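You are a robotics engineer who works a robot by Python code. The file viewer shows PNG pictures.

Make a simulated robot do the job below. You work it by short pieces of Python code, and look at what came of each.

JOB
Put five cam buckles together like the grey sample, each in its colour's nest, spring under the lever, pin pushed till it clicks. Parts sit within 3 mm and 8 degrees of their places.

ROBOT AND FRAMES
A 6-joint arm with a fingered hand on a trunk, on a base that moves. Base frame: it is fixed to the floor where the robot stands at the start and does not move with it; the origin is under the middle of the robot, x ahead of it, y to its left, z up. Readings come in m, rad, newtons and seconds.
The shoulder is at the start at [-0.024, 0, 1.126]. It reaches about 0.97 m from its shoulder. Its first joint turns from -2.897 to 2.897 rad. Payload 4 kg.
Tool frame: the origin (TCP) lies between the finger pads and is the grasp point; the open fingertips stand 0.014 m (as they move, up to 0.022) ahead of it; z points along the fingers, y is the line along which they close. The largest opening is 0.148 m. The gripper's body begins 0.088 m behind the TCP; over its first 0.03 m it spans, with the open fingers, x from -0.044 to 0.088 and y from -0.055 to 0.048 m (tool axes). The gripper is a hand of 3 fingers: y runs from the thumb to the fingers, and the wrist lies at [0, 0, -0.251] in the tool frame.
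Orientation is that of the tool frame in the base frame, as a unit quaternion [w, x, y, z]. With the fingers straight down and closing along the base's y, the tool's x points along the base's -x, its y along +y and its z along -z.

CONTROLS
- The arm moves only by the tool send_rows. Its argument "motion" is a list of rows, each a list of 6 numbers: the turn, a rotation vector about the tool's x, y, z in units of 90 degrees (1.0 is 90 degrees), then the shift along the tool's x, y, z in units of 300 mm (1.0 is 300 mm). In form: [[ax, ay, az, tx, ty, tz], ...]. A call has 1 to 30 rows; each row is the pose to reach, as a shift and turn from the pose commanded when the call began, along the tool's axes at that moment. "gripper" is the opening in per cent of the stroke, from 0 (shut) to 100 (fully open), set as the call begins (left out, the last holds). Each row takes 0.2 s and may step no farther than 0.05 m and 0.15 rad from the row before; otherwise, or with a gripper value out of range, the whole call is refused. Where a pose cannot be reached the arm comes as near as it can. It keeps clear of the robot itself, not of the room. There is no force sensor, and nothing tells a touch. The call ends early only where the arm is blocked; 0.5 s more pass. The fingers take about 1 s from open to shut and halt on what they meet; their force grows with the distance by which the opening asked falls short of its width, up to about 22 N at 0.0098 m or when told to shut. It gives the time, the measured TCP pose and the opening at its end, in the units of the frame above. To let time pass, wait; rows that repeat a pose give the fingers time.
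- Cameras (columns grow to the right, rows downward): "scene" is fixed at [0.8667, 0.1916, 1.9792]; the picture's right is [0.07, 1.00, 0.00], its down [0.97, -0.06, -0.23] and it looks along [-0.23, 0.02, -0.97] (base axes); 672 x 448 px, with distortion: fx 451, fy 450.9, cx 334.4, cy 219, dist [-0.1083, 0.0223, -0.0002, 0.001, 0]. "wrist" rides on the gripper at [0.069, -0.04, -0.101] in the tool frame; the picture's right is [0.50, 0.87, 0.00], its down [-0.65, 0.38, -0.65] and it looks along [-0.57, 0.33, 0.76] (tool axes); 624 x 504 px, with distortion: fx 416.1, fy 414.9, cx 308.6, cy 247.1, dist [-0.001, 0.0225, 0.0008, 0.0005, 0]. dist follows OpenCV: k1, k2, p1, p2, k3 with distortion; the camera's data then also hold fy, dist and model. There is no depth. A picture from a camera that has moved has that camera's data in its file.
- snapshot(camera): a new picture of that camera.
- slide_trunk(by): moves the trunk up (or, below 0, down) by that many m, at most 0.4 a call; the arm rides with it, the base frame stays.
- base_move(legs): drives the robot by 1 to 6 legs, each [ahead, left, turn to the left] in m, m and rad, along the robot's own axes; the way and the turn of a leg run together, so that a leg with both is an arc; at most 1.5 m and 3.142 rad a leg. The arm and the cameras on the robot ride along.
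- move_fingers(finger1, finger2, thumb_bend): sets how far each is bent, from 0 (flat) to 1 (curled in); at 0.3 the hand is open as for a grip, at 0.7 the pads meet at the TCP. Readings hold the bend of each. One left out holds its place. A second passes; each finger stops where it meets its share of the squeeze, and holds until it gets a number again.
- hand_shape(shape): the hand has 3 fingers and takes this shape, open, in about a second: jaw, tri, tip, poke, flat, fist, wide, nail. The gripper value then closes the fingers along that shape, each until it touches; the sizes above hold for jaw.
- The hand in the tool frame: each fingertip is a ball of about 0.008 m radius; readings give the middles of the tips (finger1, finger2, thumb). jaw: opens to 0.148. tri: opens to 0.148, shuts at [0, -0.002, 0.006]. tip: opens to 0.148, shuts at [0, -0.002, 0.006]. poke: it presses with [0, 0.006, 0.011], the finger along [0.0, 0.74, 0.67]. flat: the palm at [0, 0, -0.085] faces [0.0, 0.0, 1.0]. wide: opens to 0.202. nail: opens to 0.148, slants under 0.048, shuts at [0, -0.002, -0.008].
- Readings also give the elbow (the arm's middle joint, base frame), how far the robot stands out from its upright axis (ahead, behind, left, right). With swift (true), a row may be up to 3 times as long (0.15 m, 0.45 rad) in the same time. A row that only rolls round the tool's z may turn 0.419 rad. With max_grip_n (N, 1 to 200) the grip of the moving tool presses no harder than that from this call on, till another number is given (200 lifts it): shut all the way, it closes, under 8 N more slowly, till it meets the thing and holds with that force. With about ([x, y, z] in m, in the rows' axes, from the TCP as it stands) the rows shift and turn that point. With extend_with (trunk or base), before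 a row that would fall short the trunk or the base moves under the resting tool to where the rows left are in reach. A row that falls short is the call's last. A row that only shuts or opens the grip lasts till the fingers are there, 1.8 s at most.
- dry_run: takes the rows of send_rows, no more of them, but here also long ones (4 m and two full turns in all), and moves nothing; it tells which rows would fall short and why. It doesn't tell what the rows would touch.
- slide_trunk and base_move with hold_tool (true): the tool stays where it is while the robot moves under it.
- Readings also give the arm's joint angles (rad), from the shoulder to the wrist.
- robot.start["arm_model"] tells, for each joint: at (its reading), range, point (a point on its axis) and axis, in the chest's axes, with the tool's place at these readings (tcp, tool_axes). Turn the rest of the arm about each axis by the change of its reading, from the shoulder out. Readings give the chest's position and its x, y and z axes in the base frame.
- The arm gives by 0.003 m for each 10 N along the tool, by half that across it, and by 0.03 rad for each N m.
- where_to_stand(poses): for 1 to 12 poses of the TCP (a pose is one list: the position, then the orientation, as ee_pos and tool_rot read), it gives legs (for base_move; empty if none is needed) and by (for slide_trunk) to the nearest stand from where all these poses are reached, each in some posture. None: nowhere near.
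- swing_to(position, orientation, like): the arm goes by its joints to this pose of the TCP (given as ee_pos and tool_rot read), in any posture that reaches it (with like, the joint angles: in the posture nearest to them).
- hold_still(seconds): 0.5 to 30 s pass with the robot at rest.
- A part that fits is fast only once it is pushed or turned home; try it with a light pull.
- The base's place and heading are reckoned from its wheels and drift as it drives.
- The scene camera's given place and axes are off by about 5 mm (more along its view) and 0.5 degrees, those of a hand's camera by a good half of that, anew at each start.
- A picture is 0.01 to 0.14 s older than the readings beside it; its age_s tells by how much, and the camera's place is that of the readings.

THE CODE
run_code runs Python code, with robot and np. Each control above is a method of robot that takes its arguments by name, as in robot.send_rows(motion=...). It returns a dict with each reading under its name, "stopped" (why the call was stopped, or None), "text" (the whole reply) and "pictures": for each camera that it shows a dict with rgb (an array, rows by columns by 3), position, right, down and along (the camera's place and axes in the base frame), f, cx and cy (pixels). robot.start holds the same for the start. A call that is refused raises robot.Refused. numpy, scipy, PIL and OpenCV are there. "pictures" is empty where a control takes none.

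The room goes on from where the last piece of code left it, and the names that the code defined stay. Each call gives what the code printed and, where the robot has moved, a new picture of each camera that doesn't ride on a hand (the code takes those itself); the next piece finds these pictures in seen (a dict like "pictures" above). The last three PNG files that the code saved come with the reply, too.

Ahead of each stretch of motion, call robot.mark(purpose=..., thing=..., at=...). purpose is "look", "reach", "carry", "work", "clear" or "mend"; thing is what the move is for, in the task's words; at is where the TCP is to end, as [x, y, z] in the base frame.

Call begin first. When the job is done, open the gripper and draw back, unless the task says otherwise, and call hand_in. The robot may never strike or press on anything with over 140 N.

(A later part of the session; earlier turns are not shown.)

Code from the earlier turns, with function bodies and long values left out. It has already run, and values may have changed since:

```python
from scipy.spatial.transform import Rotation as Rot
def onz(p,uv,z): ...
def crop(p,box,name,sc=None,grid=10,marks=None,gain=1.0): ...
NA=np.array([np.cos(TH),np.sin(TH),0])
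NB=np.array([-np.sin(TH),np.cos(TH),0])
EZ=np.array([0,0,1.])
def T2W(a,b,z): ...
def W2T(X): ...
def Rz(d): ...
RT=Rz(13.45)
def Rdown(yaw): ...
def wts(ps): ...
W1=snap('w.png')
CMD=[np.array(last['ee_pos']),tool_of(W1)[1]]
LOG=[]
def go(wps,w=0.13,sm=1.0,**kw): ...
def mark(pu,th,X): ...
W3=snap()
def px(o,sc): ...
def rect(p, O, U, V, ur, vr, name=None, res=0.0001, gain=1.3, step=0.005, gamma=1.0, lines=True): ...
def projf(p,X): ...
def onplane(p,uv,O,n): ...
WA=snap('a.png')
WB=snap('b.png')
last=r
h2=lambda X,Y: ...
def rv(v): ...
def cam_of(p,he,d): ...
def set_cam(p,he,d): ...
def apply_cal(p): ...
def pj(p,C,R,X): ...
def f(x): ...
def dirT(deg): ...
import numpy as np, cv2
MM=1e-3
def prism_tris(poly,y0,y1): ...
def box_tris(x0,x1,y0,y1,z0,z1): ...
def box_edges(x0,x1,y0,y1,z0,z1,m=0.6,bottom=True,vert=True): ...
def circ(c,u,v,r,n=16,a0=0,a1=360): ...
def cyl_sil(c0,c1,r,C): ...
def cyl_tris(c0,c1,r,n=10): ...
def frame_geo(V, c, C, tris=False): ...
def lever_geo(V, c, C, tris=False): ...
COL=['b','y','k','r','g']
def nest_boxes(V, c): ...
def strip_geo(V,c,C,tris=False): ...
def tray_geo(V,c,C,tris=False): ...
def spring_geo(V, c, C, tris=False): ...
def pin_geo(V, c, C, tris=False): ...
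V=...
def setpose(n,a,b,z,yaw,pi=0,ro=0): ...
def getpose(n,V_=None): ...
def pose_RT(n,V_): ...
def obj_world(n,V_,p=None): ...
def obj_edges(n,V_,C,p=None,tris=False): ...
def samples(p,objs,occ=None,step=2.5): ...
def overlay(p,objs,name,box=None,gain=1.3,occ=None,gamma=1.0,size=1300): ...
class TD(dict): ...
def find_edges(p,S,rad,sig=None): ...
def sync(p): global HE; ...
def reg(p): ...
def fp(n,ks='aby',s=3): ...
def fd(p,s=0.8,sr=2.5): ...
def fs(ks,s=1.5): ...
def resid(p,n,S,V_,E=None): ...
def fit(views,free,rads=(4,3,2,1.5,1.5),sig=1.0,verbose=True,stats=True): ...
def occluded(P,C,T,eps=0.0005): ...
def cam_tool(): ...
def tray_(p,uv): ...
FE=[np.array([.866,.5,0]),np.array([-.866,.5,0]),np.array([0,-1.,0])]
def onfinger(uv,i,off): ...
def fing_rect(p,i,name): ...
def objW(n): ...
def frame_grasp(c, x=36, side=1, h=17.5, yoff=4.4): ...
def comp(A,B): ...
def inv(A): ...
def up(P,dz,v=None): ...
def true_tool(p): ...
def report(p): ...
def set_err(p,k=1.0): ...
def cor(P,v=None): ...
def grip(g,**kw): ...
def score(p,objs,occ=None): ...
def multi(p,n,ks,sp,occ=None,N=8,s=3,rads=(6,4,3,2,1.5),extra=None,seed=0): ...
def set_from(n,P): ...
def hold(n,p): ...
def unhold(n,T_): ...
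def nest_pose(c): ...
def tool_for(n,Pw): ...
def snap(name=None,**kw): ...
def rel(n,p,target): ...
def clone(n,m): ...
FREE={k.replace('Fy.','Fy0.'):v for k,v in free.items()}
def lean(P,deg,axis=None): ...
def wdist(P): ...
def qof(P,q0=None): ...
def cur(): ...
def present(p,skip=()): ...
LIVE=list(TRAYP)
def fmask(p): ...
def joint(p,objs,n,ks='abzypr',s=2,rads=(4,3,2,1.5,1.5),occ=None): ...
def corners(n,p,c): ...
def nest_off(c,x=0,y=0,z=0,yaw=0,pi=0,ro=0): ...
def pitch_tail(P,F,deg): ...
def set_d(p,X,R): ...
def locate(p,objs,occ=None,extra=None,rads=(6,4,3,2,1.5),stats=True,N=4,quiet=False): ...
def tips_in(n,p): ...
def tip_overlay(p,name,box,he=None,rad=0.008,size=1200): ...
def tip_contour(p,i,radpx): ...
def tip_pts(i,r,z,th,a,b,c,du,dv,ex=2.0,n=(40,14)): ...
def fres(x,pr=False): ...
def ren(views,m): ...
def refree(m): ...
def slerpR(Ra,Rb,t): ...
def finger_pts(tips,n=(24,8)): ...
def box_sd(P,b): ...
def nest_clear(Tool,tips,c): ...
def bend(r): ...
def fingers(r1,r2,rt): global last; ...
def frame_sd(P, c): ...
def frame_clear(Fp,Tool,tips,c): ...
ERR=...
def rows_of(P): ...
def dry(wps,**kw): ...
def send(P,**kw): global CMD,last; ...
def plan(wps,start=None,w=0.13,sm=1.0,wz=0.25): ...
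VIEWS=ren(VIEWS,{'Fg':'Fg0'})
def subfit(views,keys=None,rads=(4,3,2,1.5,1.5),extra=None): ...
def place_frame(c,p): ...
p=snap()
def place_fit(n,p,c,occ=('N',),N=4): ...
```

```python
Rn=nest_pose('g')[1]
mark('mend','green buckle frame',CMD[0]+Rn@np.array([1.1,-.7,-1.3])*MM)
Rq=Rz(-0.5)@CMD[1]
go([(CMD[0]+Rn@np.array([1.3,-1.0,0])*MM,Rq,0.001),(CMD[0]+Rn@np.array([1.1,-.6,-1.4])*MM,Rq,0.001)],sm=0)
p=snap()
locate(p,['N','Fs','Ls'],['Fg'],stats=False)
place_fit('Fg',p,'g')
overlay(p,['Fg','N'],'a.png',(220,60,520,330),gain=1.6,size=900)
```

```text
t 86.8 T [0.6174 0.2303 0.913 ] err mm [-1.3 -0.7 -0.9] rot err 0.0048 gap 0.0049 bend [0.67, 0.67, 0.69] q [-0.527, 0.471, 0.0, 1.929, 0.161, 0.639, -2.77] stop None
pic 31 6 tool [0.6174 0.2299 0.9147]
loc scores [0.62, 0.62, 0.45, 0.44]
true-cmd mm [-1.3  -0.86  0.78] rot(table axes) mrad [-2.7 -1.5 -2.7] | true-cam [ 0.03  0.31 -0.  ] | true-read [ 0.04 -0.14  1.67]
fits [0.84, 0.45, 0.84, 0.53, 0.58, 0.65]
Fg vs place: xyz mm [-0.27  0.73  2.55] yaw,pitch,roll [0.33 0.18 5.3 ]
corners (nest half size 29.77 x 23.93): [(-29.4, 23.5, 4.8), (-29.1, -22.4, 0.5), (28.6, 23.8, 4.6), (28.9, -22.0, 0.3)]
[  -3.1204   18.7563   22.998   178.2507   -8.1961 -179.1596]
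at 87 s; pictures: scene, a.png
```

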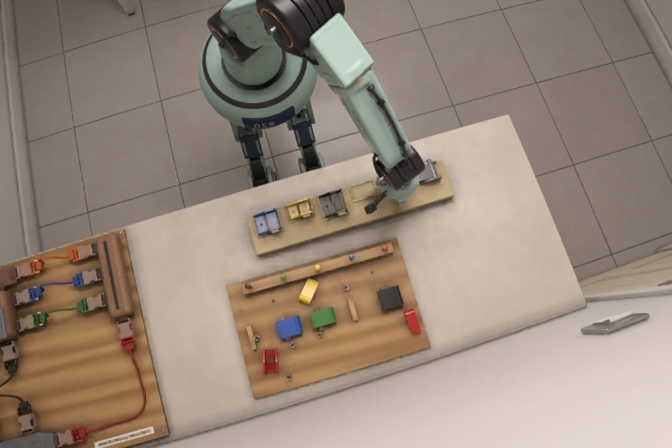

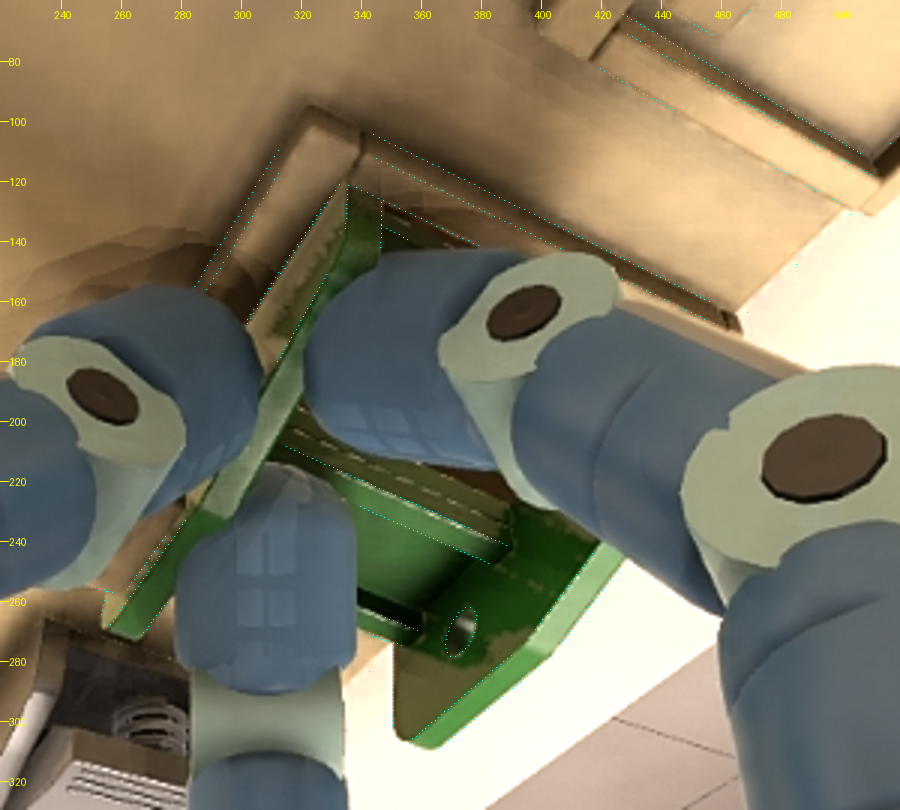

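```python
go([(CMD[0]+Rn@np.array([0.1,-0.3,3.2])*MM,CMD[1],0.0015)],sm=0)
p=snap()
locate(p,['N','Fs','Ls'],['Fg'],stats=False)
setpose('Fg',-3,18.2,24,178.5,-8.2,178)
for sd_ in (0,1): multi(p,'Fg','abzypr',[.5,.5,.8,.7,1,2],['N'],N=10,s=2,rads=(5,3,2,1.5),seed=sd_)
rel('Fg',p,nest_pose('g'));corners('Fg',p,'g')
```

```text
t 87.7 T [0.6186 0.2295 0.9152] err mm [-0.5 -1.6 -1.9] rot err 0.0048 gap 0.005 bend [0.67, 0.67, 0.69] q [-0.527, 0.466, 0.0, 1.927, 0.159, 0.644, -2.768] stop None
pic 32 6 tool [0.6179 0.2286 0.9163]
loc scores [0.62, 0.62, 0.49, 0.44]
true-cmd mm [-1.53 -0.72 -0.41] rot(table axes) mrad [-2.7 -0.5 -2.7] | true-cam [-0.43  1.84  0.41] | true-read [-1.04  0.89  1.48]
Fg scores [np.float64(0.84), np.float64(0.83), np.float64(0.83), np.float64(0.83), np.float64(0.83), np.float64(0.83), np.float64(0.83), np.float64(0.69), np.float64(0.67), np.float64(0.67)] -> [ -2.8   18.36  24.09 178.29  -9.03 179.47]
Fg scores [np.float64(0.84), np.float64(0.84), np.float64(0.84), np.float64(0.84), np.float64(0.83), np.float64(0.83), np.float64(0.83), np.float64(0.83), np.float64(0.65), np.float64(0.65)] -> [ -2.81  18.36  24.08 178.26  -9.1  179.49]
Fg vs place: xyz mm [-0.2   0.38  3.43] yaw,pitch,roll [0.4  1.09 4.01]
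corners (nest half size 29.77 x 23.93): [(-29.3, 23.2, 5.6), (-29.1, -22.8, 2.4), (28.7, 23.6, 4.5), (28.9, -22.4, 1.3)]
at 88 s; pictures: scene
```

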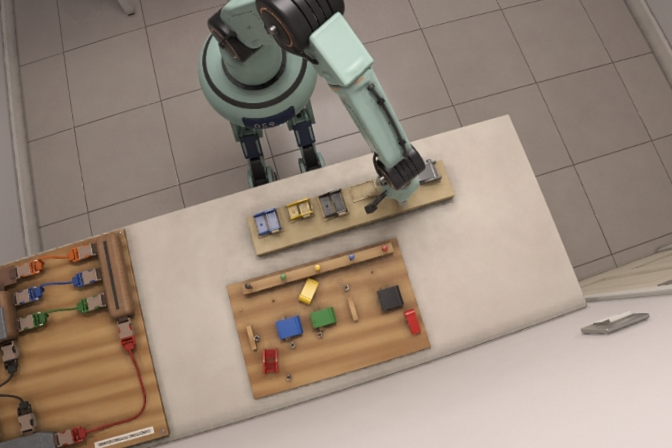

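```python
set_err(p);ERR[1]=np.eye(3)
go([cor(tool_for('Fg',nest_off('g',*a)),v) for a,v in [((0,0.1,5.0,0,0.8,1.5),0.0015),((0,-0.15,5.0,0,0.3,-0.5),0.001),((0,-0.15,0.1,0,0,-0.3),0.0017)]],w=0.035,sm=0.3)
p=snap()
locate(p,['N','Fs','Ls'],['Fg'],stats=False)
place_fit('Fg',p,'g')
```

```text
t 89.4 T [0.6164 0.2297 0.9143] err mm [-1.4 -1.1 -0.8] rot err 0.0067 gap 0.005 bend [0.67, 0.67, 0.69] q [-0.541, 0.436, 0.0, 1.997, 0.136, 0.531, -2.744] stop None
pic 33 6 tool [0.6173 0.2292 0.9131]
loc scores [0.64, 0.64, 0.45, 0.36]
true-cmd mm [-1.66 -0.61 -0.21] rot(table axes) mrad [-7.5  0.3 -1.6] | true-cam [-1.11  0.93  1.72] | true-read [-0.26  0.45  0.56]
fits [0.81, 0.81, 0.36, 0.54, 0.79, 0.43]
Fg vs place: xyz mm [0.07 0.1  0.36] yaw,pitch,roll [-0.04  0.12  0.  ]
corners (nest half size 29.77 x 23.93): [(-28.9, 23.2, 0.4), (-28.9, -22.9, 0.4), (29.1, 23.1, 0.3), (29.1, -23.0, 0.3)]
[ -2.9118  18.4744  23.9981 178.2032  -8.7919 179.7767]
at 89 s; pictures: scene
```

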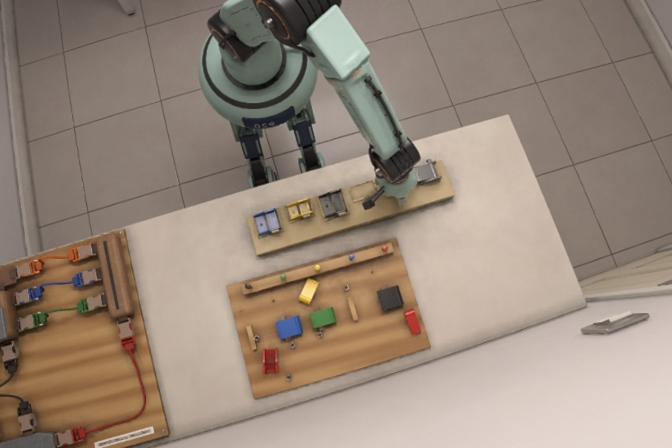

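```python
unhold('Fg',true_tool(p));here=cur()
mark('clear','green buckle frame',here[0]+EZ*0.04)
fingers(13.5,13.5,48)
F=objW('Fr')
Gr=(np.array([21.5-29,V['wr']/2+3.3,14+6])*MM,np.diag([-1.,1,-1]))
G=lean(comp(F,Gr),5,F[1][:,1]);frame_clear(F,G,last['fingertips'],'r');print(wdist(G),qof(G,[0.2,1,0,.8,0,1,-1.5]))
go([(here[0]+Rn@np.array([0,1.2,4])*MM,here[1],0.005),(here[0]+Rn@np.array([0,2,38])*MM,here[1],0.02)],sm=0.6)
p=snap();locate(p,['N','Fs','Ls'],['Fg'],stats=False)
multi(p,'Fg','abzypr',[.5,.5,.5,1,1,1],['N'],N=6,s=3,rads=(4,3,2,1.5));corners('Fg',p,'g')
VIEWS.append((p,['N','Fs','Ls','Fg']));FREE.update(fp('Fg','abzy'))
ERR=[T2W(-1.2e-3,-2.0e-3,0.8e-3),np.eye(3)]
wps=[(T2W(0.70,0.13,0.985),Rdown(55)),(T2W(0.84,-0.10,0.975),slerpR(Rdown(55),G[1],0.9)),cor((G[0]+T2W(-0.015,0.005,0.05),G[1])),cor(up(G,0.025),0.025)]
r=dry(wps,w=0.14)
if 'every row' in r['text']:
    mark('reach','red buckle frame',G[0])
    go(wps,w=0.14)
    p=snap('a.png',sc=1)
    locate(p,LIVE+['T'],stats=True)
```

```text
t 90.7 T [0.6165 0.2298 0.9144] err mm [-1.4 -1.  -0.7] rot err 0.0067 gap 0.0264 bend [0.67, 0.67, 0.57] q [-0.541, 0.436, 0.0, 1.997, 0.138, 0.531, -2.744] stop None
[[12.3, 6.9, 6.2], [-11.8, 7.1, 5.5], [0.5, -32.1, 6.4]]
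f1 {'wall+': 1.5, 'wall-': 30.4, 'floor': 5.2, 'rib': 17.6, 'peg': 16.5}
f2 {'wall+': 1.7, 'wall-': 30.6, 'floor': 11.5, 'rib': 4.7, 'peg': 24.5}
th {'wall+': 17.4, 'wall-': -2.0, 'floor': 2.8, 'rib': 2.1, 'peg': 5.6}
0.6977 (array([ 0.15,  1.06,  0.  ,  0.75,  0.02,  1.11, -1.55]), np.float64(0.0))
t 91.9 T [0.6143 0.2302 0.9519] err mm [-1.5 -0.5 -1.2] rot err 0.0067 gap 0.0424 bend [0.67, 0.67, 0.48] q [-0.552, 0.356, 0.0, 1.986, 0.117, 0.618, -2.71] stop None
pic 34 6 tool [0.6142 0.2296 0.9534]
loc scores [0.72, 0.51, 0.51, 0.45]
true-cmd mm [-1.81  0.14  0.46] rot(table axes) mrad [-7.5 -2.2 -1.9] | true-cam [-0.16  1.35  0.09] | true-read [-0.28  0.68  1.63]
Fg scores [np.float64(0.75), np.float64(0.75), np.float64(0.74), np.float64(0.74), np.float64(0.74), np.float64(0.55)] -> [597.9  237.44 891.41  90.5    0.38   0.55]
corners (nest half size 29.77 x 23.93): [(-28.7, 22.8, 0.4), (-28.6, -23.2, 0.0), (29.3, 23.0, 0.1), (29.4, -23.1, -0.4)]
18 every row is in reach
t 96.0 T [ 0.9221 -0.161   0.9147] err mm [-1.6 -1.   1.1] rot err 0.0018 gap 0.0424 bend [0.67, 0.67, 0.48] q [0.154, 1.03, 0.0, 0.747, 0.019, 1.148, -1.555] stop None
pic 35 6 tool [ 0.9218 -0.1627  0.9146]
35:Fr n497 in0.84 r0.35; 35:Lb n150 in0.89 r0.35; 35:S2 n44 in0.55 r0.51; 35:S3 n27 in0.70 r0.44; 35:T n75 in0.77 r0.30;
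d35 0=0.40(0.05) 1=0.89(0.04) 2=0.06(0.07) 3=1.65(0.88) 4=-3.34(0.95) 5=-0.19(0.56)
loc scores [0.71, 0.71, 0.71, 0.71]
true-cmd mm [-1.33 -1.98  1.08] rot(table axes) mrad [-3.1 -0.8  1.6] | true-cam [0.6  0.77 0.06] | true-read [ 0.29 -0.93 -0.05]
at 96 s; pictures: scene, a.png
```

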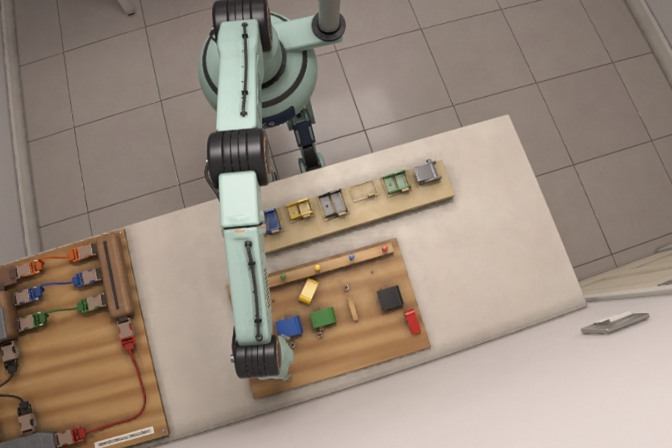

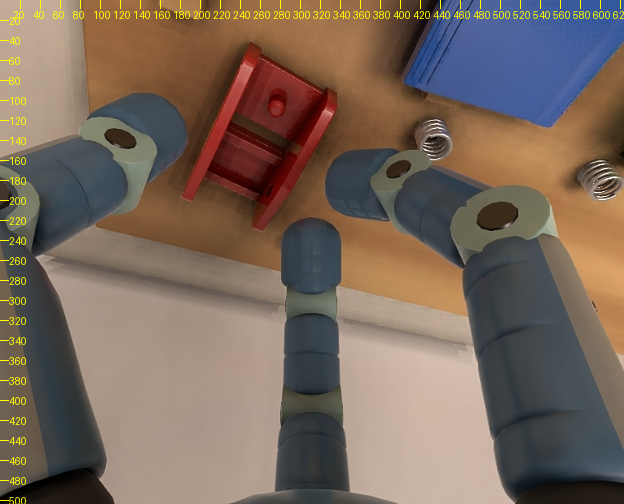

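```python
frame_clear(F,G,last['fingertips'],'r')
set_err(p);ERR[1]=np.eye(3)
go([cor((G[0]+EZ*0.009+F[1][:,1]*0.0003,G[1]),0.012),cor((G[0]-F[1][:,1]*0.0005,G[1]),0.006)],sm=0.6)
fingers(None,None,28)
p=snap()
locate(p,[n for n in LIVE if n!='Fr']+['T'],['Fr'],stats=False)
clone('Fr','Fr0');VIEWS=ren(VIEWS,{'Fr':'Fr0'});refree({'Fr':'Fr0'})
V['Fr.a']+=0.5;V['Fr.b']+=2.3
multi(p,'Fr','aby',[1,1,2],['T'],N=10,s=8,rads=(6,4,3,2))
multi(p,'Fr','abzypr',.6,['T'],N=6,rads=(4,3,2,1.5));print(tips_in('Fr',p)+[29,0,0])
overlay(p,['Fr'],'a.png',(150,70,420,300),gain=1.8,size=900)
```

```text
f1 {'wall+': 1.5, 'wall-': 30.4, 'floor': 5.2, 'rib': 17.6, 'peg': 16.5}
f2 {'wall+': 1.7, 'wall-': 30.6, 'floor': 11.5, 'rib': 4.7, 'peg': 24.5}
th {'wall+': 34.4, 'wall-': 5.6, 'floor': 11.1, 'rib': 10.7, 'peg': 21.1}
t 97.2 T [ 0.9228 -0.1617  0.887 ] err mm [-1.  -1.2 -1.3] rot err 0.0018 gap 0.0424 bend [0.67, 0.67, 0.48] q [0.152, 1.061, 0.0, 0.757, 0.019, 1.105, -1.555] stop None
t 98.4 T [ 0.9228 -0.1618  0.8873] err mm [-1.  -1.3 -1. ] rot err 0.0018 gap 0.0303 bend [0.66, 0.66, 0.57] q [0.152, 1.061, 0.0, 0.757, 0.019, 1.105, -1.555] stop None
[[11.8, 10.4, 5.9], [-11.7, 10.2, 5.8], [0.7, -33.9, 7.0]]
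pic 36 6 tool [ 0.922  -0.1621  0.8893]
loc scores [0.63, 0.63, 0.63, 0.62]
true-cmd mm [-1.26 -1.94  1.08] rot(table axes) mrad [-2.8  0.3  2.1] | true-cam [ 0.55 -0.3   0.07] | true-read [-0.26 -0.64  2.07]
Fr scores [np.float64(0.49), np.float64(0.49), np.float64(0.46), np.float64(0.46), np.float64(0.43), np.float64(0.38), np.float64(0.38), np.float64(0.38), np.float64(0.22), np.float64(0.19)] -> [ 926.92 -180.42    0.    -12.82    0.      0.  ]
Fr scores [np.float64(0.52), np.float64(0.51), np.float64(0.5), np.float64(0.49), np.float64(0.48), np.float64(0.32)] -> [ 927.24 -180.25   -0.33  -12.85   -0.37    0.44]
[[  9.2  26.8  13.3]
 [ 32.7  26.7  15.3]
 [ 20.6 -17.5  13.6]]
at 98 s; pictures: scene, a.png
```

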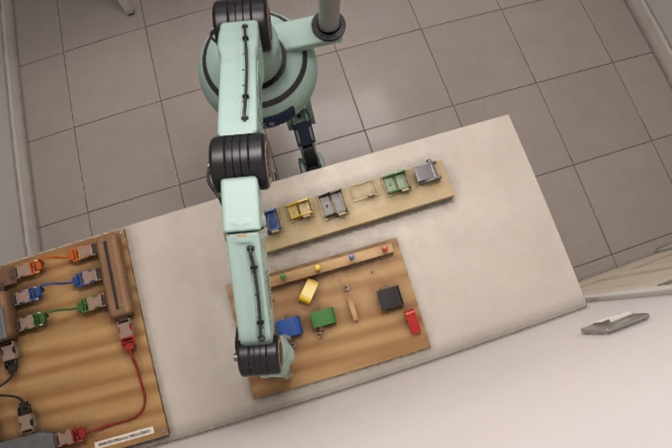

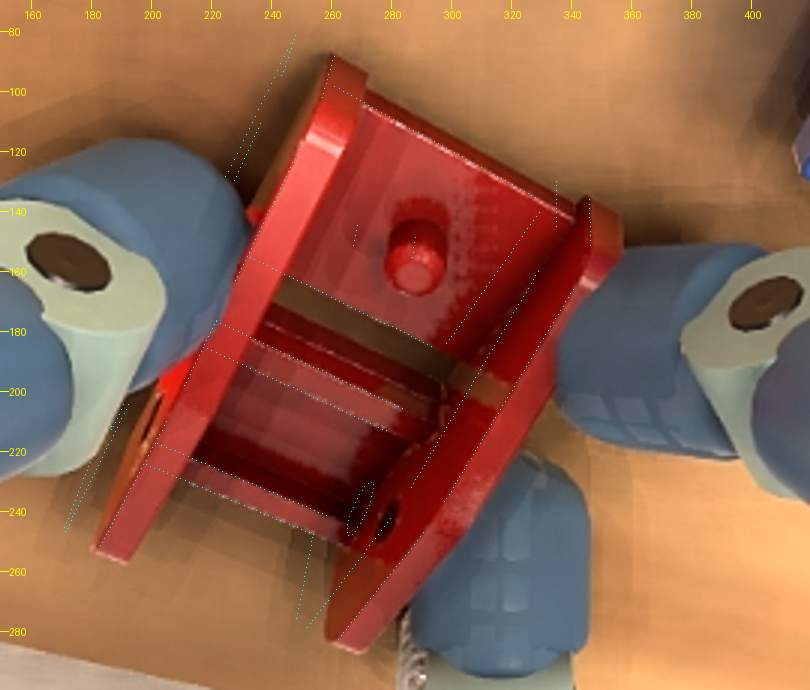

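```python
setpose('Fr',928.0,-176.5,0,-12.8)
multi(p,'Fr','aby',[.7,.7,1],['T'],N=6,s=8,rads=(6,4,3,2))
multi(p,'Fr','abzypr',.6,['T'],N=6,rads=(4,3,2,1.5));print(tips_in('Fr',p)+[29,0,0])
if score(p,['Fr'],['T'])>0.6:
    hold('Fr',p);print(getpose('Fr'))
    ERR=[T2W(-1.7e-3,-0.2e-3,-0.3e-3),np.eye(3)]
    Tn=tool_for('Fr',nest_pose('r'));pre=tool_for('Fr',nest_off('r',0,5.5,9,0,0,0))
    print(qof(pre,[-.5,.3,0,2.2,0,.5,-2.2]),nest_clear(Tn,last['fingertips'],'r'))
    here=cur()
    wps=[up(here,0.025,0.02),(here[0]+T2W(-0.02,0.02,0.075),here[1],0.03),(T2W(0.72,0.06,0.985),Rdown(65)),cor((pre[0]+T2W(0.005,-0.005,0.055),pre[1]),0.035),cor(up(pre,0.025),0.025),cor(pre,0.014)]
    r=dry(wps,w=0.14)
    if 'every row' in r['text']:
        mark('carry','red buckle frame',Tn[0])
        go(wps,w=0.14)
        p=snap();print(last['fingertips'])
        V['Fr.b']+=(np.array(last['fingertips'])[:,1]@[.25,.25,.5]-np.array(LOG[-2]['fingertips'])[:,1]@[.25,.25,.5])/MM
        for sd_ in (0,1): multi(p,'Fr','abzypr',[.8,.8,1,1.5,2,2],None,N=10,s=6,rads=(7,5,3,2,1.5),seed=sd_)
        locate(p,['N','Fk','Fg','Fs','Ls'],['Fr'])
        rel('Fr',p,nest_pose('r'));corners('Fr',p,'r')
        overlay(p,['Fr','N'],'a.png',(130,20,470,360),gain=1.4,size=1100)
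```

```text
Fr scores [np.float64(0.68), np.float64(0.68), np.float64(0.68), np.float64(0.68), np.float64(0.67), np.float64(0.61)] -> [ 927.74 -176.76    0.    -13.      0.      0.  ]
Fr scores [np.float64(0.74), np.float64(0.74), np.float64(0.74), np.float64(0.68), np.float64(0.67), np.float64(0.48)] -> [ 927.16 -176.81    0.76  -12.91    0.43    0.04]
[[  9.9  23.3  12.1]
 [ 33.3  23.3  14.4]
 [ 21.3 -20.9  12.2]]
[  -5.9515  -12.9885   19.8494 -179.7066   -5.4463 -179.8258]
(array([-0.44,  0.29,  0.  ,  2.23,  0.07,  0.46, -2.83]), np.float64(0.0)) [[-0.3, 32.7, 3.5, 43.6, 39.7], [2.3, 33.3, 28.6, 16.9, 31.9], [32.1, 0.8, 14.2, 29.7, 2.5]]
23 every row is in reach
t 103.3 T [0.5744 0.1441 0.9175] err mm [-0.6 -0.8 -2.3] rot err 0.0071 gap 0.0304 bend [0.66, 0.66, 0.57] q [-0.436, 0.295, 0.0, 2.236, 0.056, 0.452, -2.819] stop None
pic 37 6 tool [0.5729 0.1437 0.9195]
[[0.0123, 0.0091, 0.0063], [-0.0117, 0.0102, 0.0058], [0.0007, -0.0339, 0.007]]
Fr scores [np.float64(0.74), np.float64(0.74), np.float64(0.74), np.float64(0.74), np.float64(0.73), np.float64(0.66), np.float64(0.56), np.float64(0.5), np.float64(0.47), np.float64(0.43)] -> [  -6.12  -12.99   19.88 -179.76   -6.23 -179.8 ]
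Fr scores [np.float64(0.74), np.float64(0.74), np.float64(0.74), np.float64(0.74), np.float64(0.73), np.float64(0.72), np.float64(0.62), np.float64(0.51), np.float64(0.38), np.float64(0.34)] -> [  -6.09  -12.99   19.83 -179.75   -6.3  -179.79]
37:N n433 in0.71 r0.44; 37:Fk n80 in0.79 r0.35; 37:Fg n369 in0.81 r0.38; 37:Fs n101 in0.68 r0.39; 37:Ls n70 in0.86 r0.34;
d37 0=-0.07(0.05) 1=0.45(0.03) 2=-0.23(0.12) 3=-3.38(1.54) 4=0.13(0.79) 5=1.86(0.42)
loc scores [0.64, 0.64, 0.64, 0.52]
true-cmd mm [-1.99 -0.75 -0.59] rot(table axes) mrad [-6.6 -3.6 -1.4] | true-cam [ 0.04  0.46 -0.23] | true-read [-1.43  0.05  1.74]
Fr vs place: xyz mm [-0.56  5.72  8.74] yaw,pitch,roll [-0.04  1.23 -0.17]
corners (nest half size 29.77 x 17.32): [(-29.5, 22.2, 9.3), (-29.6, -10.7, 9.4), (28.4, 22.1, 8.1), (28.4, -10.7, 8.2)]
at 103 s; pictures: scene, a.png
```

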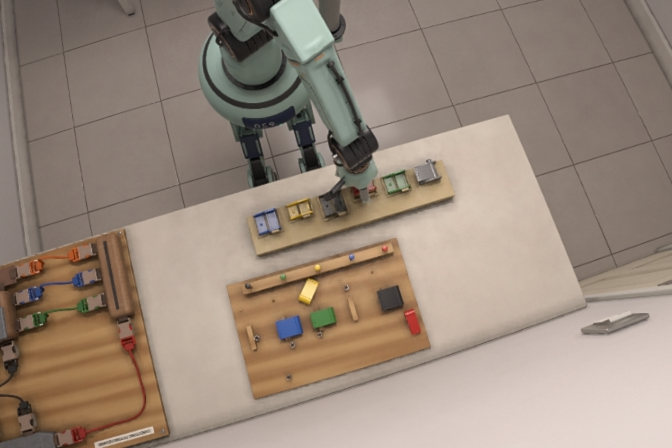

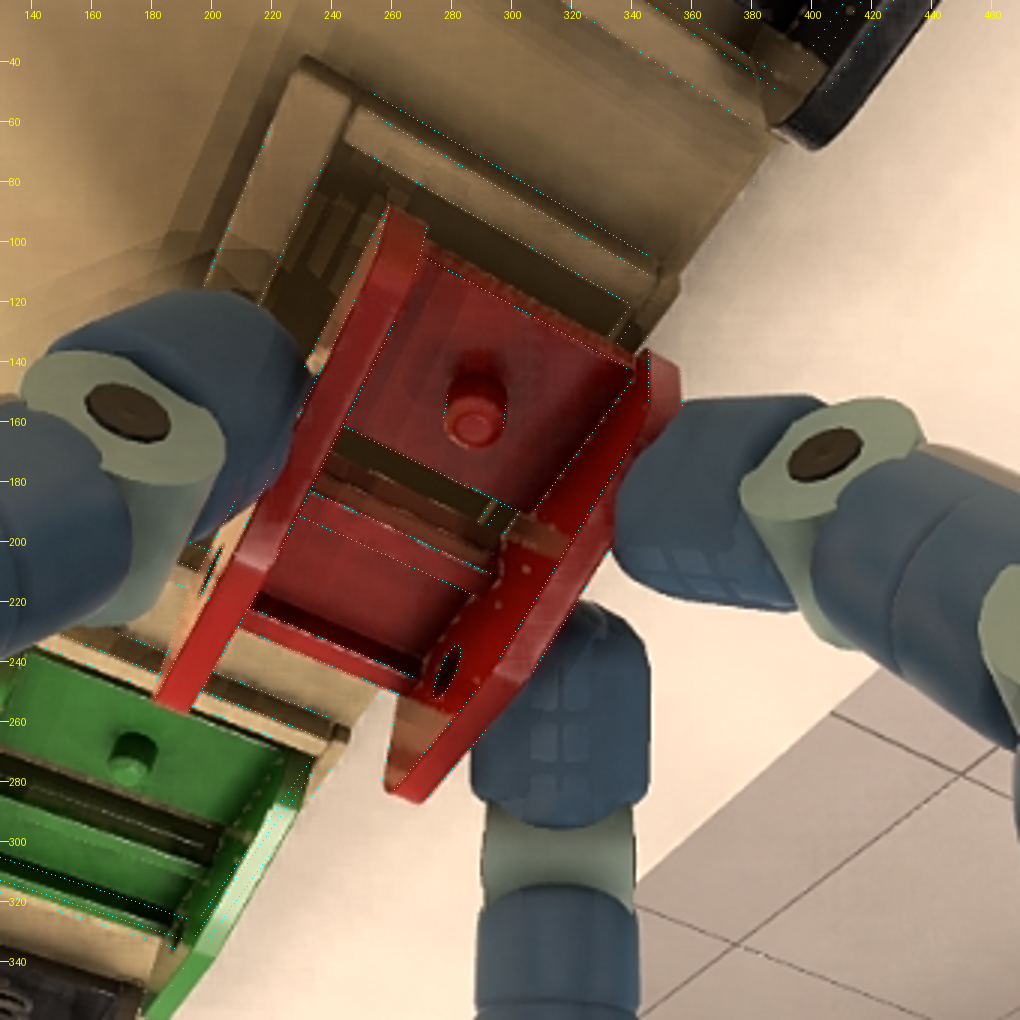

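```python
set_err(p);ERR[1]=rv(Rot.from_matrix(ERR[1]).as_rotvec()*0.5)
go([cor(tool_for('Fr',nest_off('r',*a)),v) for a,v in [((-0.2,0.3,7.0,0,0,0),0.003),((-0.2,0.2,5.5,0,0,0),0.001),((-0.2,0.2,0.6,0,0,0),0.002)]],w=0.035,sm=0.4)
p=snap()
locate(p,['N','Fk','Fg','Fs','Ls'],['Fr'],stats=False)
place_fit('Fr',p,'r')
```

```text
t 105.0 T [0.5794 0.1445 0.9099] err mm [-1.1 -0.3 -1.6] rot err 0.0062 gap 0.0304 bend [0.66, 0.66, 0.57] q [-0.415, 0.321, 0.0, 2.222, 0.11, 0.438, -2.887] stop None
pic 38 6 tool [0.5796 0.1423 0.9109]
loc scores [0.63, 0.63, 0.55, 0.42]
true-cmd mm [-1.75 -0.81 -0.14] rot(table axes) mrad [-5.3 -4.  -2.3] | true-cam [-0.84  1.77  0.48] | true-read [-0.65 -0.47  1.5 ]
fits [0.74, 0.73, 0.42, 0.34, 0.73, 0.49]
Fr vs place: xyz mm [-0.69 -0.15  1.42] yaw,pitch,roll [-0.27 -0.1   0.08]
corners (nest half size 29.77 x 17.32): [(-29.6, 16.4, 1.4), (-29.8, -16.4, 1.3), (28.4, 16.1, 1.5), (28.2, -16.7, 1.5)]
[  -5.7614  -13.0473   19.42   -179.5697   -6.074  -179.6017]
at 105 s; pictures: scene
```

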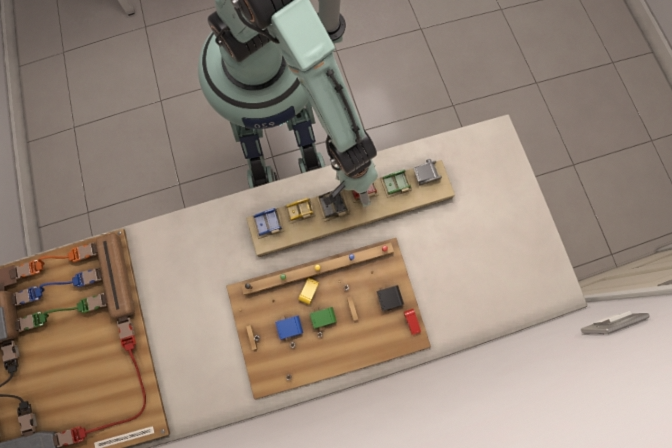

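```python
ZTAB=V['N.z']*MM-0.030
print('wall',[W2T(onz(q,uv,ZTAB)) for q,uv in ((WA,h2(800,722)),(WA,h2(400,727)),(W1,h2(200,585)),(W1,h2(1000,825)),(WB,h2(850,765)))])
AWALL=1.030
def cyl_sd(P,r,z0,z1):
    q=np.c_[np.hypot(P[:,0],P[:,1])-r,np.maximum(z0-P[:,2],P[:,2]-z1)];return np.linalg.norm(np.maximum(q,0),axis=1)+np.minimum(q.max(1),0)
def obj_sd(n,P):
    k=n[0];c=n[1] if len(n)>1 else ''
    if k=='F': return np.min(list(frame_sd(P,c).values()),0)
    if k=='S': return cyl_sd(P,4.65,0,12)
    if k=='P': return np.minimum(cyl_sd(P,6.5,-10.3,0),cyl_sd(P,3,-10.3-V['w'+c],-10))
    if k=='L':
        w=(V['w'+c]-9.1)/2;x,y,z=P.T
        d2=np.minimum(np.hypot(x,z)-9,np.max([-48-x,x,(z-8.2+x*0.118)*.993,3.3-z,(3.3-z-(x+38.4)*0.6)*0.857],0))
        q=np.c_[d2,np.abs(y)-w];return np.linalg.norm(np.maximum(q,0),axis=1)+np.minimum(q.max(1),0)
    if k=='N': return np.min([box_sd(P,b) for c in COL for b in nest_boxes(V,c)]+[box_sd(P,(0,V['sL'],-V['sW'],0,-30,0))],0)
    if k=='T':
        B=[(0,V['tL'],-V['tW'],0,-8,0),(V['rx0'],V['rx1'],-V['ry1'],-V['ry0'],0,V['rH'])]
        for i in range(5):
            x=V['bx']+i*V['bp'];B.append((x-V['bw'],x+V['bw'],-V['by1'],-V['by0'],0,V['bH']))
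            B.append((x-4.5-2.5,x-4.5+2.5,-73.5,-68.5,0,6))
        return np.min([box_sd(P,b) for b in B],0)
def hand_spheres(tips):
    C=[];Rr=[];nm=[]
    for i,(T_,P) in enumerate(zip(np.array(tips)/MM,finger_pts(tips,(16,6)))):
        C.append(P);Rr+=[0]*len(P);nm+=[('f1','f2','th')[i]]*len(P)
        r=T_@FE[i];th=np.radians(np.interp(r,[5,19.1,48.7,82],[36,30,15.5,-8.6] if i==2 else [56,48.2,29.7,-7]))
        dip=T_+22*(np.sin(th)*FE[i]-np.cos(th)*EZ);pip=FE[i]*np.interp(r,[5,19,49,82],[43,50,64,72])+EZ*np.interp(r,[5,19,49,82],[-37,-41,-46,-50]);b=FE[i]*36-EZ*95
        Q=np.r_[np.linspace(dip,pip,6),np.linspace(pip,b,7)];C.append(Q);Rr+=[10]*6+[12]*7;nm+=[('f1','f2','th')[i]+'k']*13
    Q=np.array([[0,0,-110],[0,0,-140],[0,0,-180],[0,0,-215],[0,0,-251],[74,-43,-108],[55,-32,-135]]);C.append(Q);Rr+=[50,50,45,50,60,24,20];nm+=['body']*5+['cam']*2
    return np.concatenate(C),np.array(Rr,float),np.array(nm)
def clear(Tool,tips,skip=(),show=True,lim=6,HS=None):
    C,Rr,nm=HS or hand_spheres(tips);Pw=C*MM@Tool[1].T+Tool[0];out=[]
    for n in LIVE+['T','N','Fs','Ls']:
        if n in skip or n+'.held' in V: continue
        t,R=obj_world(n,V)
        if n[0] not in 'TN' and np.linalg.norm(t-Tool[0])>0.2: continue
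        d=obj_sd(n,(Pw-t)@R/MM)-Rr
        for g in set(nm): out.append((float(d[nm==g].min()),n,str(g)))
    d=(AWALL-Pw@NA)/MM-Rr;out.append((float(d.min()),'wall',str(nm[d.argmin()])))
    d=box_sd(np.c_[Pw@NA,Pw@NB,Pw[:,2]]/MM,(487,1030,-1000,600,830,ZTAB/MM))-Rr;out.append((float(d.min()),'table',str(nm[d.argmin()])))
    out.sort()
    if show: print([(round(a,1),b,c) for a,b,c in out if a<lim] or (round(out[0][0],1),)+out[0][1:])
    return out
def tips_r(r1,r2,rt): return np.array([FE[0]*r1,FE[1]*r2,FE[2]*rt])*MM+[0,0,.006]
CAMD=np.array([.866,-.5,0])
def spring_tool(Xs,psi,h=9.9,r=14.0,R=None):
    R=Rdown(psi) if R is None else R
    return Xs+EZ*h*MM-R@(CAMD*r/2+[0,0,6])*MM,R
unhold('Fr',true_tool(p));set_from('Fr',(RT.T@nest_pose('r')[0],RT.T@nest_pose('r')[1]))
for n in ('S4','S2','S3','S1'):
    print(n)
    for psi in range(-240,61,30):
        o=[q for q in clear(spring_tool(objW(n)[0],psi),tips_r(18.5,45,18.5),(n,),False) if not(q[1]=='T' and abs(q[0]-0.2)<0.25) and not (q[1]=='T' and 0.8<q[0]<2.1)];print('  ',psi,[(round(a,1),b,c) for a,b,c in o[:2]],end='')
    print()
def peg(c): return comp(objW('F'+c),(np.array([12.5-29,0,3.2])*MM,np.eye(3)))[0]
for c in COL:
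    for gap in (2,3.5): print(c,gap,end=' ');clear(spring_tool(peg(c)+EZ*gap*MM,-210),tips_r(14,45,14),lim=2.5)
```

```text
wall [array([1.0394, 0.1653, 0.8614]), array([ 1.0431, -0.0289,  0.8614]), array([ 1.038 , -0.3794,  0.8614]), array([1.04  , 0.4089, 0.8614]), array([ 1.043 , -0.2926,  0.8614])]
S4
   -240 [(-12.6, 'Pb', 'f2k'), (-9.1, 'T', 'f2')]   -210 [(-10.6, 'T', 'f2'), (-3.1, 'T', 'f2k')]   -180 [(-8.1, 'T', 'f2'), (-3.1, 'T', 'f2k')]   -150 [(-3.5, 'T', 'f1'), (3.3, 'T', 'f1k')]   -120 [(-3.0, 'T', 'f1'), (-0.4, 'T', 'th')]   -90 [(-2.5, 'Lg', 'f2'), (-1.9, 'T', 'th')]   -60 [(-0.4, 'T', 'th'), (8.3, 'table', 'f1')]   -30 [(-5.2, 'T', 'f2'), (7.4, 'T', 'f2k')]   0 [(6.8, 'Pb', 'f1k'), (8.3, 'table', 'f1')]   30 [(-0.6, 'Lk', 'f2k'), (-0.5, 'T', 'f1')]   60 [(-2.3, 'T', 'th'), (-1.2, 'T', 'f1')]
S2
   -240 [(-8.2, 'Lb', 'f2'), (3.1, 'Lb', 'f2k')]   -210 [(-5.2, 'T', 'f2'), (-4.0, 'Lb', 'f2')]   -180 [(-3.0, 'Lb', 'f2k'), (-2.9, 'Lb', 'f2')]   -150 [(-2.6, 'Lb', 'th'), (2.3, 'Lb', 'thk')]   -120 [(-3.4, 'Lb', 'th'), (-3.3, 'T', 'th')]   -90 [(-4.2, 'Lb', 'th'), (-4.2, 'T', 'th')]   -60 [(-3.9, 'Lb', 'th'), (-3.4, 'T', 'th')]   -30 [(2.6, 'Lb', 'f1'), (4.0, 'Lb', 'f1k')]   0 [(-4.8, 'Lb', 'f1'), (-2.6, 'Lb', 'f1k')]   30 [(-3.9, 'Lb', 'f1k'), (-3.4, 'Lb', 'f1')]   60 [(-5.9, 'Lb', 'f1k'), (-4.4, 'Lb', 'f1')]
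S3
   -240 [(-7.5, 'Lg', 'f2'), (1.5, 'Lg', 'f2k')]   -210 [(-5.2, 'T', 'f2'), (-4.0, 'Lg', 'f2')]   -180 [(-2.2, 'T', 'th'), (0.9, 'Lb', 'f2')]   -150 [(-6.9, 'Lb', 'f2'), (-5.0, 'T', 'th')]   -120 [(-4.8, 'T', 'th'), (-4.1, 'Lg', 'th')]   -90 [(-4.2, 'Lg', 'th'), (-3.0, 'T', 'th')]   -60 [(-2.8, 'Lg', 'thk'), (-2.4, 'Lg', 'th')]   -30 [(-1.3, 'Lg', 'f1'), (-1.2, 'T', 'f1')]   0 [(-5.0, 'T', 'f1'), (-3.9, 'Lg', 'f1k')]   30 [(-5.6, 'Lg', 'f1k'), (-4.6, 'T', 'f1')]   60 [(-7.6, 'Lg', 'f1k'), (-4.3, 'Lg', 'f1')]
S1
   -240 [(-5.3, 'T', 'f1'), (8.3, 'table', 'f1')]   -210 [(-5.0, 'T', 'f1'), (7.9, 'T', 'f1k')]   -180 [(-5.2, 'T', 'f1'), (3.5, 'T', 'f1k')]   -150 [(-5.0, 'T', 'f1'), (2.7, 'T', 'f2')]   -120 [(6.5, 'T', 'f2'), (8.3, 'table', 'f1')]   -90 [(-4.8, 'T', 'th'), (2.3, 'T', 'f2')]   -60 [(-5.0, 'T', 'th'), (6.3, 'Lb', 'f1k')]   -30 [(-5.4, 'T', 'th'), (8.3, 'table', 'f1')]   0 [(-5.3, 'T', 'th'), (8.3, 'table', 'f1')]   30 [(-4.8, 'T', 'th'), (1.9, 'Lb', 'f2')]   60 [(-5.1, 'T', 'th'), (-5.0, 'T', 'f1')]
b 2 [(-0.6, 'Fb', 'th'), (1.2, 'N', 'f1')]
b 3.5 [(0.6, 'Fb', 'th')]
y 2 [(-0.6, 'Fy', 'th'), (1.0, 'N', 'f1')]
y 3.5 [(0.6, 'Fy', 'th')]
k 2 [(-0.4, 'Fk', 'th'), (1.0, 'N', 'f1'), (1.6, 'Fy', 'f1')]
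k 3.5 [(0.8, 'Fk', 'th'), (2.5, 'N', 'f1')]
r 2 [(-1.5, 'Fr', 'th'), (1.2, 'N', 'f1'), (1.4, 'Fr', 'f1')]
r 3.5 [(-0.7, 'Fr', 'th'), (2.1, 'Fr', 'f1')]
g 2 [(-0.4, 'Fg', 'th'), (1.4, 'N', 'f1'), (1.9, 'Fr', 'f1')]
g 3.5 [(0.8, 'Fg', 'th'), (2.4, 'Fr', 'f1')]
at 105 s; pictures: none, as the robot has not moved
```

```python
AWALL=1.038
HS=hand_spheres(tips_r(18.5,45,18.5))
def scan_spring(n,rng,r2=45,h=9.9):
    HS=hand_spheres(tips_r(18.5,r2,18.5));res=[]
    for psi in rng:
        o=clear(spring_tool(objW(n)[0]+EZ*0.0,psi,h),None,(n,),False,HS=HS)
        o=[q for q in o if not(q[1]=='T' and abs(q[0]-(h-9.8))<0.3) and not (q[1]=='T' and abs(q[0]-(h-8.3))<0.35) and not (q[1]=='T' and q[2]=='f2' and abs(q[0]-(h-8.6))<0.5)]
        res.append((psi,round(o[0][0],1),o[0][1],o[0][2]))
    print(n,res)
scan_spring('S4',range(-80,21,10))
HS=hand_spheres(tips_r(16.5,45,16.5))
for c in 'bykgr':
    res=[]
    for psi in range(-270,61,15):
        for gap in np.arange(0,9,0.5):
            o=clear(spring_tool(peg(c)+EZ*gap*MM,psi),None,show=False,HS=HS)
            if o[0][0]>0: res.append((psi,float(gap)));break
    print(c,res)
```

```text
S4 [(-80, -4.0, 'Lg', 'f2'), (-70, -1.4, 'T', 'th'), (-60, -0.4, 'T', 'th'), (-50, 0.6, 'T', 'th'), (-40, -5.3, 'T', 'f2'), (-30, -5.2, 'T', 'f2'), (-20, -3.5, 'T', 'f2'), (-10, 8.3, 'table', 'f1'), (0, 6.8, 'Pb', 'f1k'), (10, 4.1, 'Pb', 'f1k'), (20, 4.3, 'Lk', 'f2')]
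b [(-240, 6.5), (-225, 3.0), (-210, 3.0), (-195, 3.5), (-180, 3.0), (-165, 5.5), (-75, 4.0), (-60, 4.5), (-45, 5.0), (-30, 5.0), (-15, 6.0)]
y [(-210, 3.5), (-195, 3.5), (-45, 5.0), (-30, 8.5)]
k [(-240, 1.5), (-225, 2.5), (-210, 3.0), (-195, 3.0), (-180, 3.0), (-90, 8.0), (-75, 3.5), (-60, 4.5), (-45, 4.5), (-30, 4.5), (-15, 4.5)]
g [(-225, 5.5), (-210, 3.0), (-195, 3.0), (-180, 5.0), (-60, 5.0), (-45, 4.5), (-30, 4.5)]
r [(-195, 7.5), (-45, 7.0)]
at 105 s; pictures: none, as the robot has not moved
```

```python
def scan_spring(n,rng,rr=(31,31,31),h=9.9):
    HS=hand_spheres(tips_r(*rr));res=[]
    for psi in rng:
        T_=spring_tool(objW(n)[0],psi,h)
        o=clear(up(T_,0.002),None,(n,),False,HS=HS)
        res.append((psi,round(o[0][0],1),o[0][1],o[0][2]))
    print(n,res)
scan_spring('S4',range(-100,41,10));scan_spring('S4',range(-100,41,10),(18.5,31,18.5))
here=cur()
mark('clear','red buckle frame',here[0]+EZ*0.04)
send([(here[0]-EZ*0.0005,here[1])],gripper=50,max_grip_n=20);print(last['fingertips'])
go([up(here,0.04,0.02)])
p=snap();locate(p,['N','Fk','Fg','Fs','Ls'],['Fr'],stats=False)
multi(p,'Fr','abzypr',[.5,.5,.5,1,1,1],['N'],N=6,s=3,rads=(4,3,2,1.5));corners('Fr',p,'r')
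VIEWS.append((p,['N','Fs','Ls','Fg','Fr','Fk']));FREE.update(fp('Fr','abzy'))
crop(p,(0,0,624,504),'a.png',sc=2,gain=1.3,grid=20)
```

```text
S4 [(-100, 2.9, 'T', 'f1'), (-90, 2.9, 'T', 'f1'), (-80, 2.9, 'T', 'f1'), (-70, 2.9, 'T', 'f1'), (-60, 2.9, 'T', 'f1'), (-50, -2.3, 'T', 'f2'), (-40, -5.4, 'T', 'f2'), (-30, -4.7, 'T', 'f2'), (-20, -5.0, 'T', 'f2'), (-10, -0.5, 'T', 'f2'), (0, 1.8, 'Pb', 'f1k'), (10, -1.6, 'Pb', 'f1k'), (20, 0.3, 'T', 'f1'), (30, -0.1, 'T', 'f1'), (40, -0.1, 'T', 'f1')]
S4 [(-100, -1.4, 'T', 'th'), (-90, -1.7, 'T', 'th'), (-80, -1.3, 'T', 'th'), (-70, -0.4, 'T', 'th'), (-60, 0.6, 'T', 'th'), (-50, -2.3, 'T', 'f2'), (-40, -5.4, 'T', 'f2'), (-30, -4.7, 'T', 'f2'), (-20, -5.0, 'T', 'f2'), (-10, -0.5, 'T', 'f2'), (0, 2.3, 'T', 'f1'), (10, 2.3, 'T', 'f1'), (20, 2.3, 'T', 'f1'), (30, 0.8, 'T', 'f1'), (40, -0.6, 'T', 'f1')]
t 106.5 T [0.5792 0.1431 0.9084] err mm [-1.3 -1.7 -2.6] rot err 0.0062 gap 0.0748 bend [0.5, 0.5, 0.5] q [-0.415, 0.323, 0.0, 2.224, 0.112, 0.435, -2.889] stop None
[[0.0387, 0.0233, 0.0061], [-0.0392, 0.0228, 0.0065], [0.0008, -0.0456, 0.0061]]
t 107.8 T [0.58   0.1439 0.9484] err mm [-0.5 -0.9 -3.1] rot err 0.0062 gap 0.0739 bend [0.5, 0.5, 0.5] q [-0.421, 0.229, 0.0, 2.206, 0.089, 0.545, -2.857] stop None
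pic 39 6 tool [0.5795 0.1425 0.9507]
loc scores [0.71, 0.7, 0.7, 0.63]
true-cmd mm [-1.69 -0.98 -0.71] rot(table axes) mrad [-4.8 -3.5 -1.7] | true-cam [-0.65  1.36  0.16] | true-read [-1.18 -0.08  2.44]
Fr scores [np.float64(0.78), np.float64(0.78), np.float64(0.78), np.float64(0.78), np.float64(0.74), np.float64(0.63)] -> [592.22 152.13 892.21  90.63   1.22   0.35]
corners (nest half size 29.77 x 17.32): [(-29.6, 15.8, 1.5), (-29.4, -17.1, 1.3), (28.4, 16.0, 0.3), (28.5, -16.8, 0.1)]
at 108 s; pictures: scene, a.png
```

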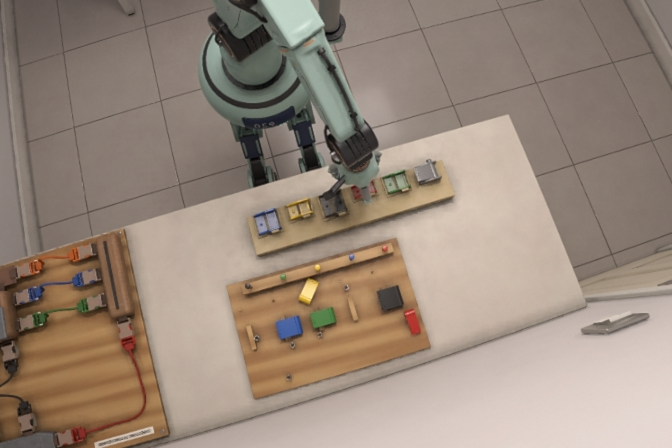

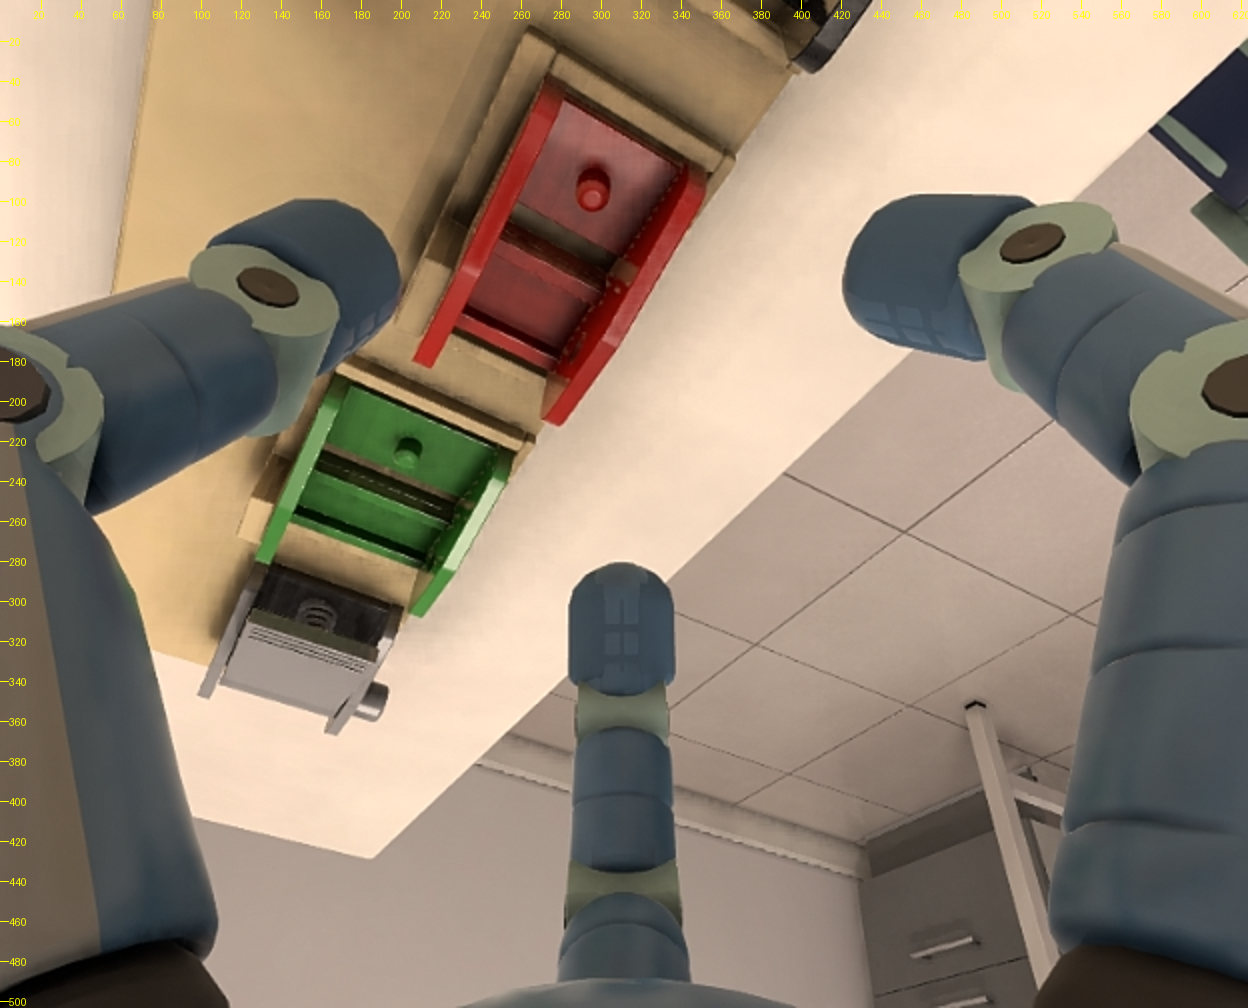

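```python
def pct(r): return float((r-8)/74*100)
ERR=[T2W(-1.2e-3,-1.6e-3,0.4e-3),np.eye(3)]
G=spring_tool(objW('S4')[0],-60)
mark('reach','spring',G[0])
go([(T2W(0.72,0.09,0.975),Rdown(5)),cor((G[0]+T2W(-0.005,0.003,0.05),Rdown(-50))),cor(up(G,0.014),0.02)],w=0.14,gripper=pct(31),max_grip_n=5)
p=snap('a.png');print(last['fingertips'])
locate(p,[n for n in LIVE if n!='S4']+['T'],stats=True)
```

```text
t 112.7 T [0.8172 0.0377 0.898 ] err mm [-0.6 -1.2 -0.9] rot err 0.0037 gap 0.0462 bend [0.58, 0.57, 0.58] q [-0.147, 0.742, 0.0, 1.386, -0.028, 0.883, -0.407] stop None
pic 40 6 tool [0.8168 0.0367 0.9   ]
[[0.0264, 0.015, 0.0058], [-0.0267, 0.0165, 0.0063], [0.0004, -0.0307, 0.0059]]
40:Lg n181 in0.86 r0.32; 40:Lb n54 in0.96 r0.20; 40:Lk n48 in0.62 r0.45; 40:Ly n132 in0.70 r0.36; 40:S2 n22 in0.77 r0.44; 40:S3 n12 in0.50 r0.54; 40:S5 n22 in0.73 r0.44; 40:Py n17 in0.76 r0.21; 40:T n330 in0.86 r0.26;
d40 0=-0.48(0.04) 1=0.63(0.05) 2=-0.96(0.06) 3=-2.12(0.74) 4=0.55(0.47) 5=-0.22(0.47)
loc scores [0.7, 0.7, 0.7, 0.7]
true-cmd mm [-1.28 -1.47  0.15] rot(table axes) mrad [-1.2 -1.4  1.5] | true-cam [-0.32  0.73 -0.96] | true-read [-0.69 -0.23  1.04]
at 113 s; pictures: scene, a.png
```

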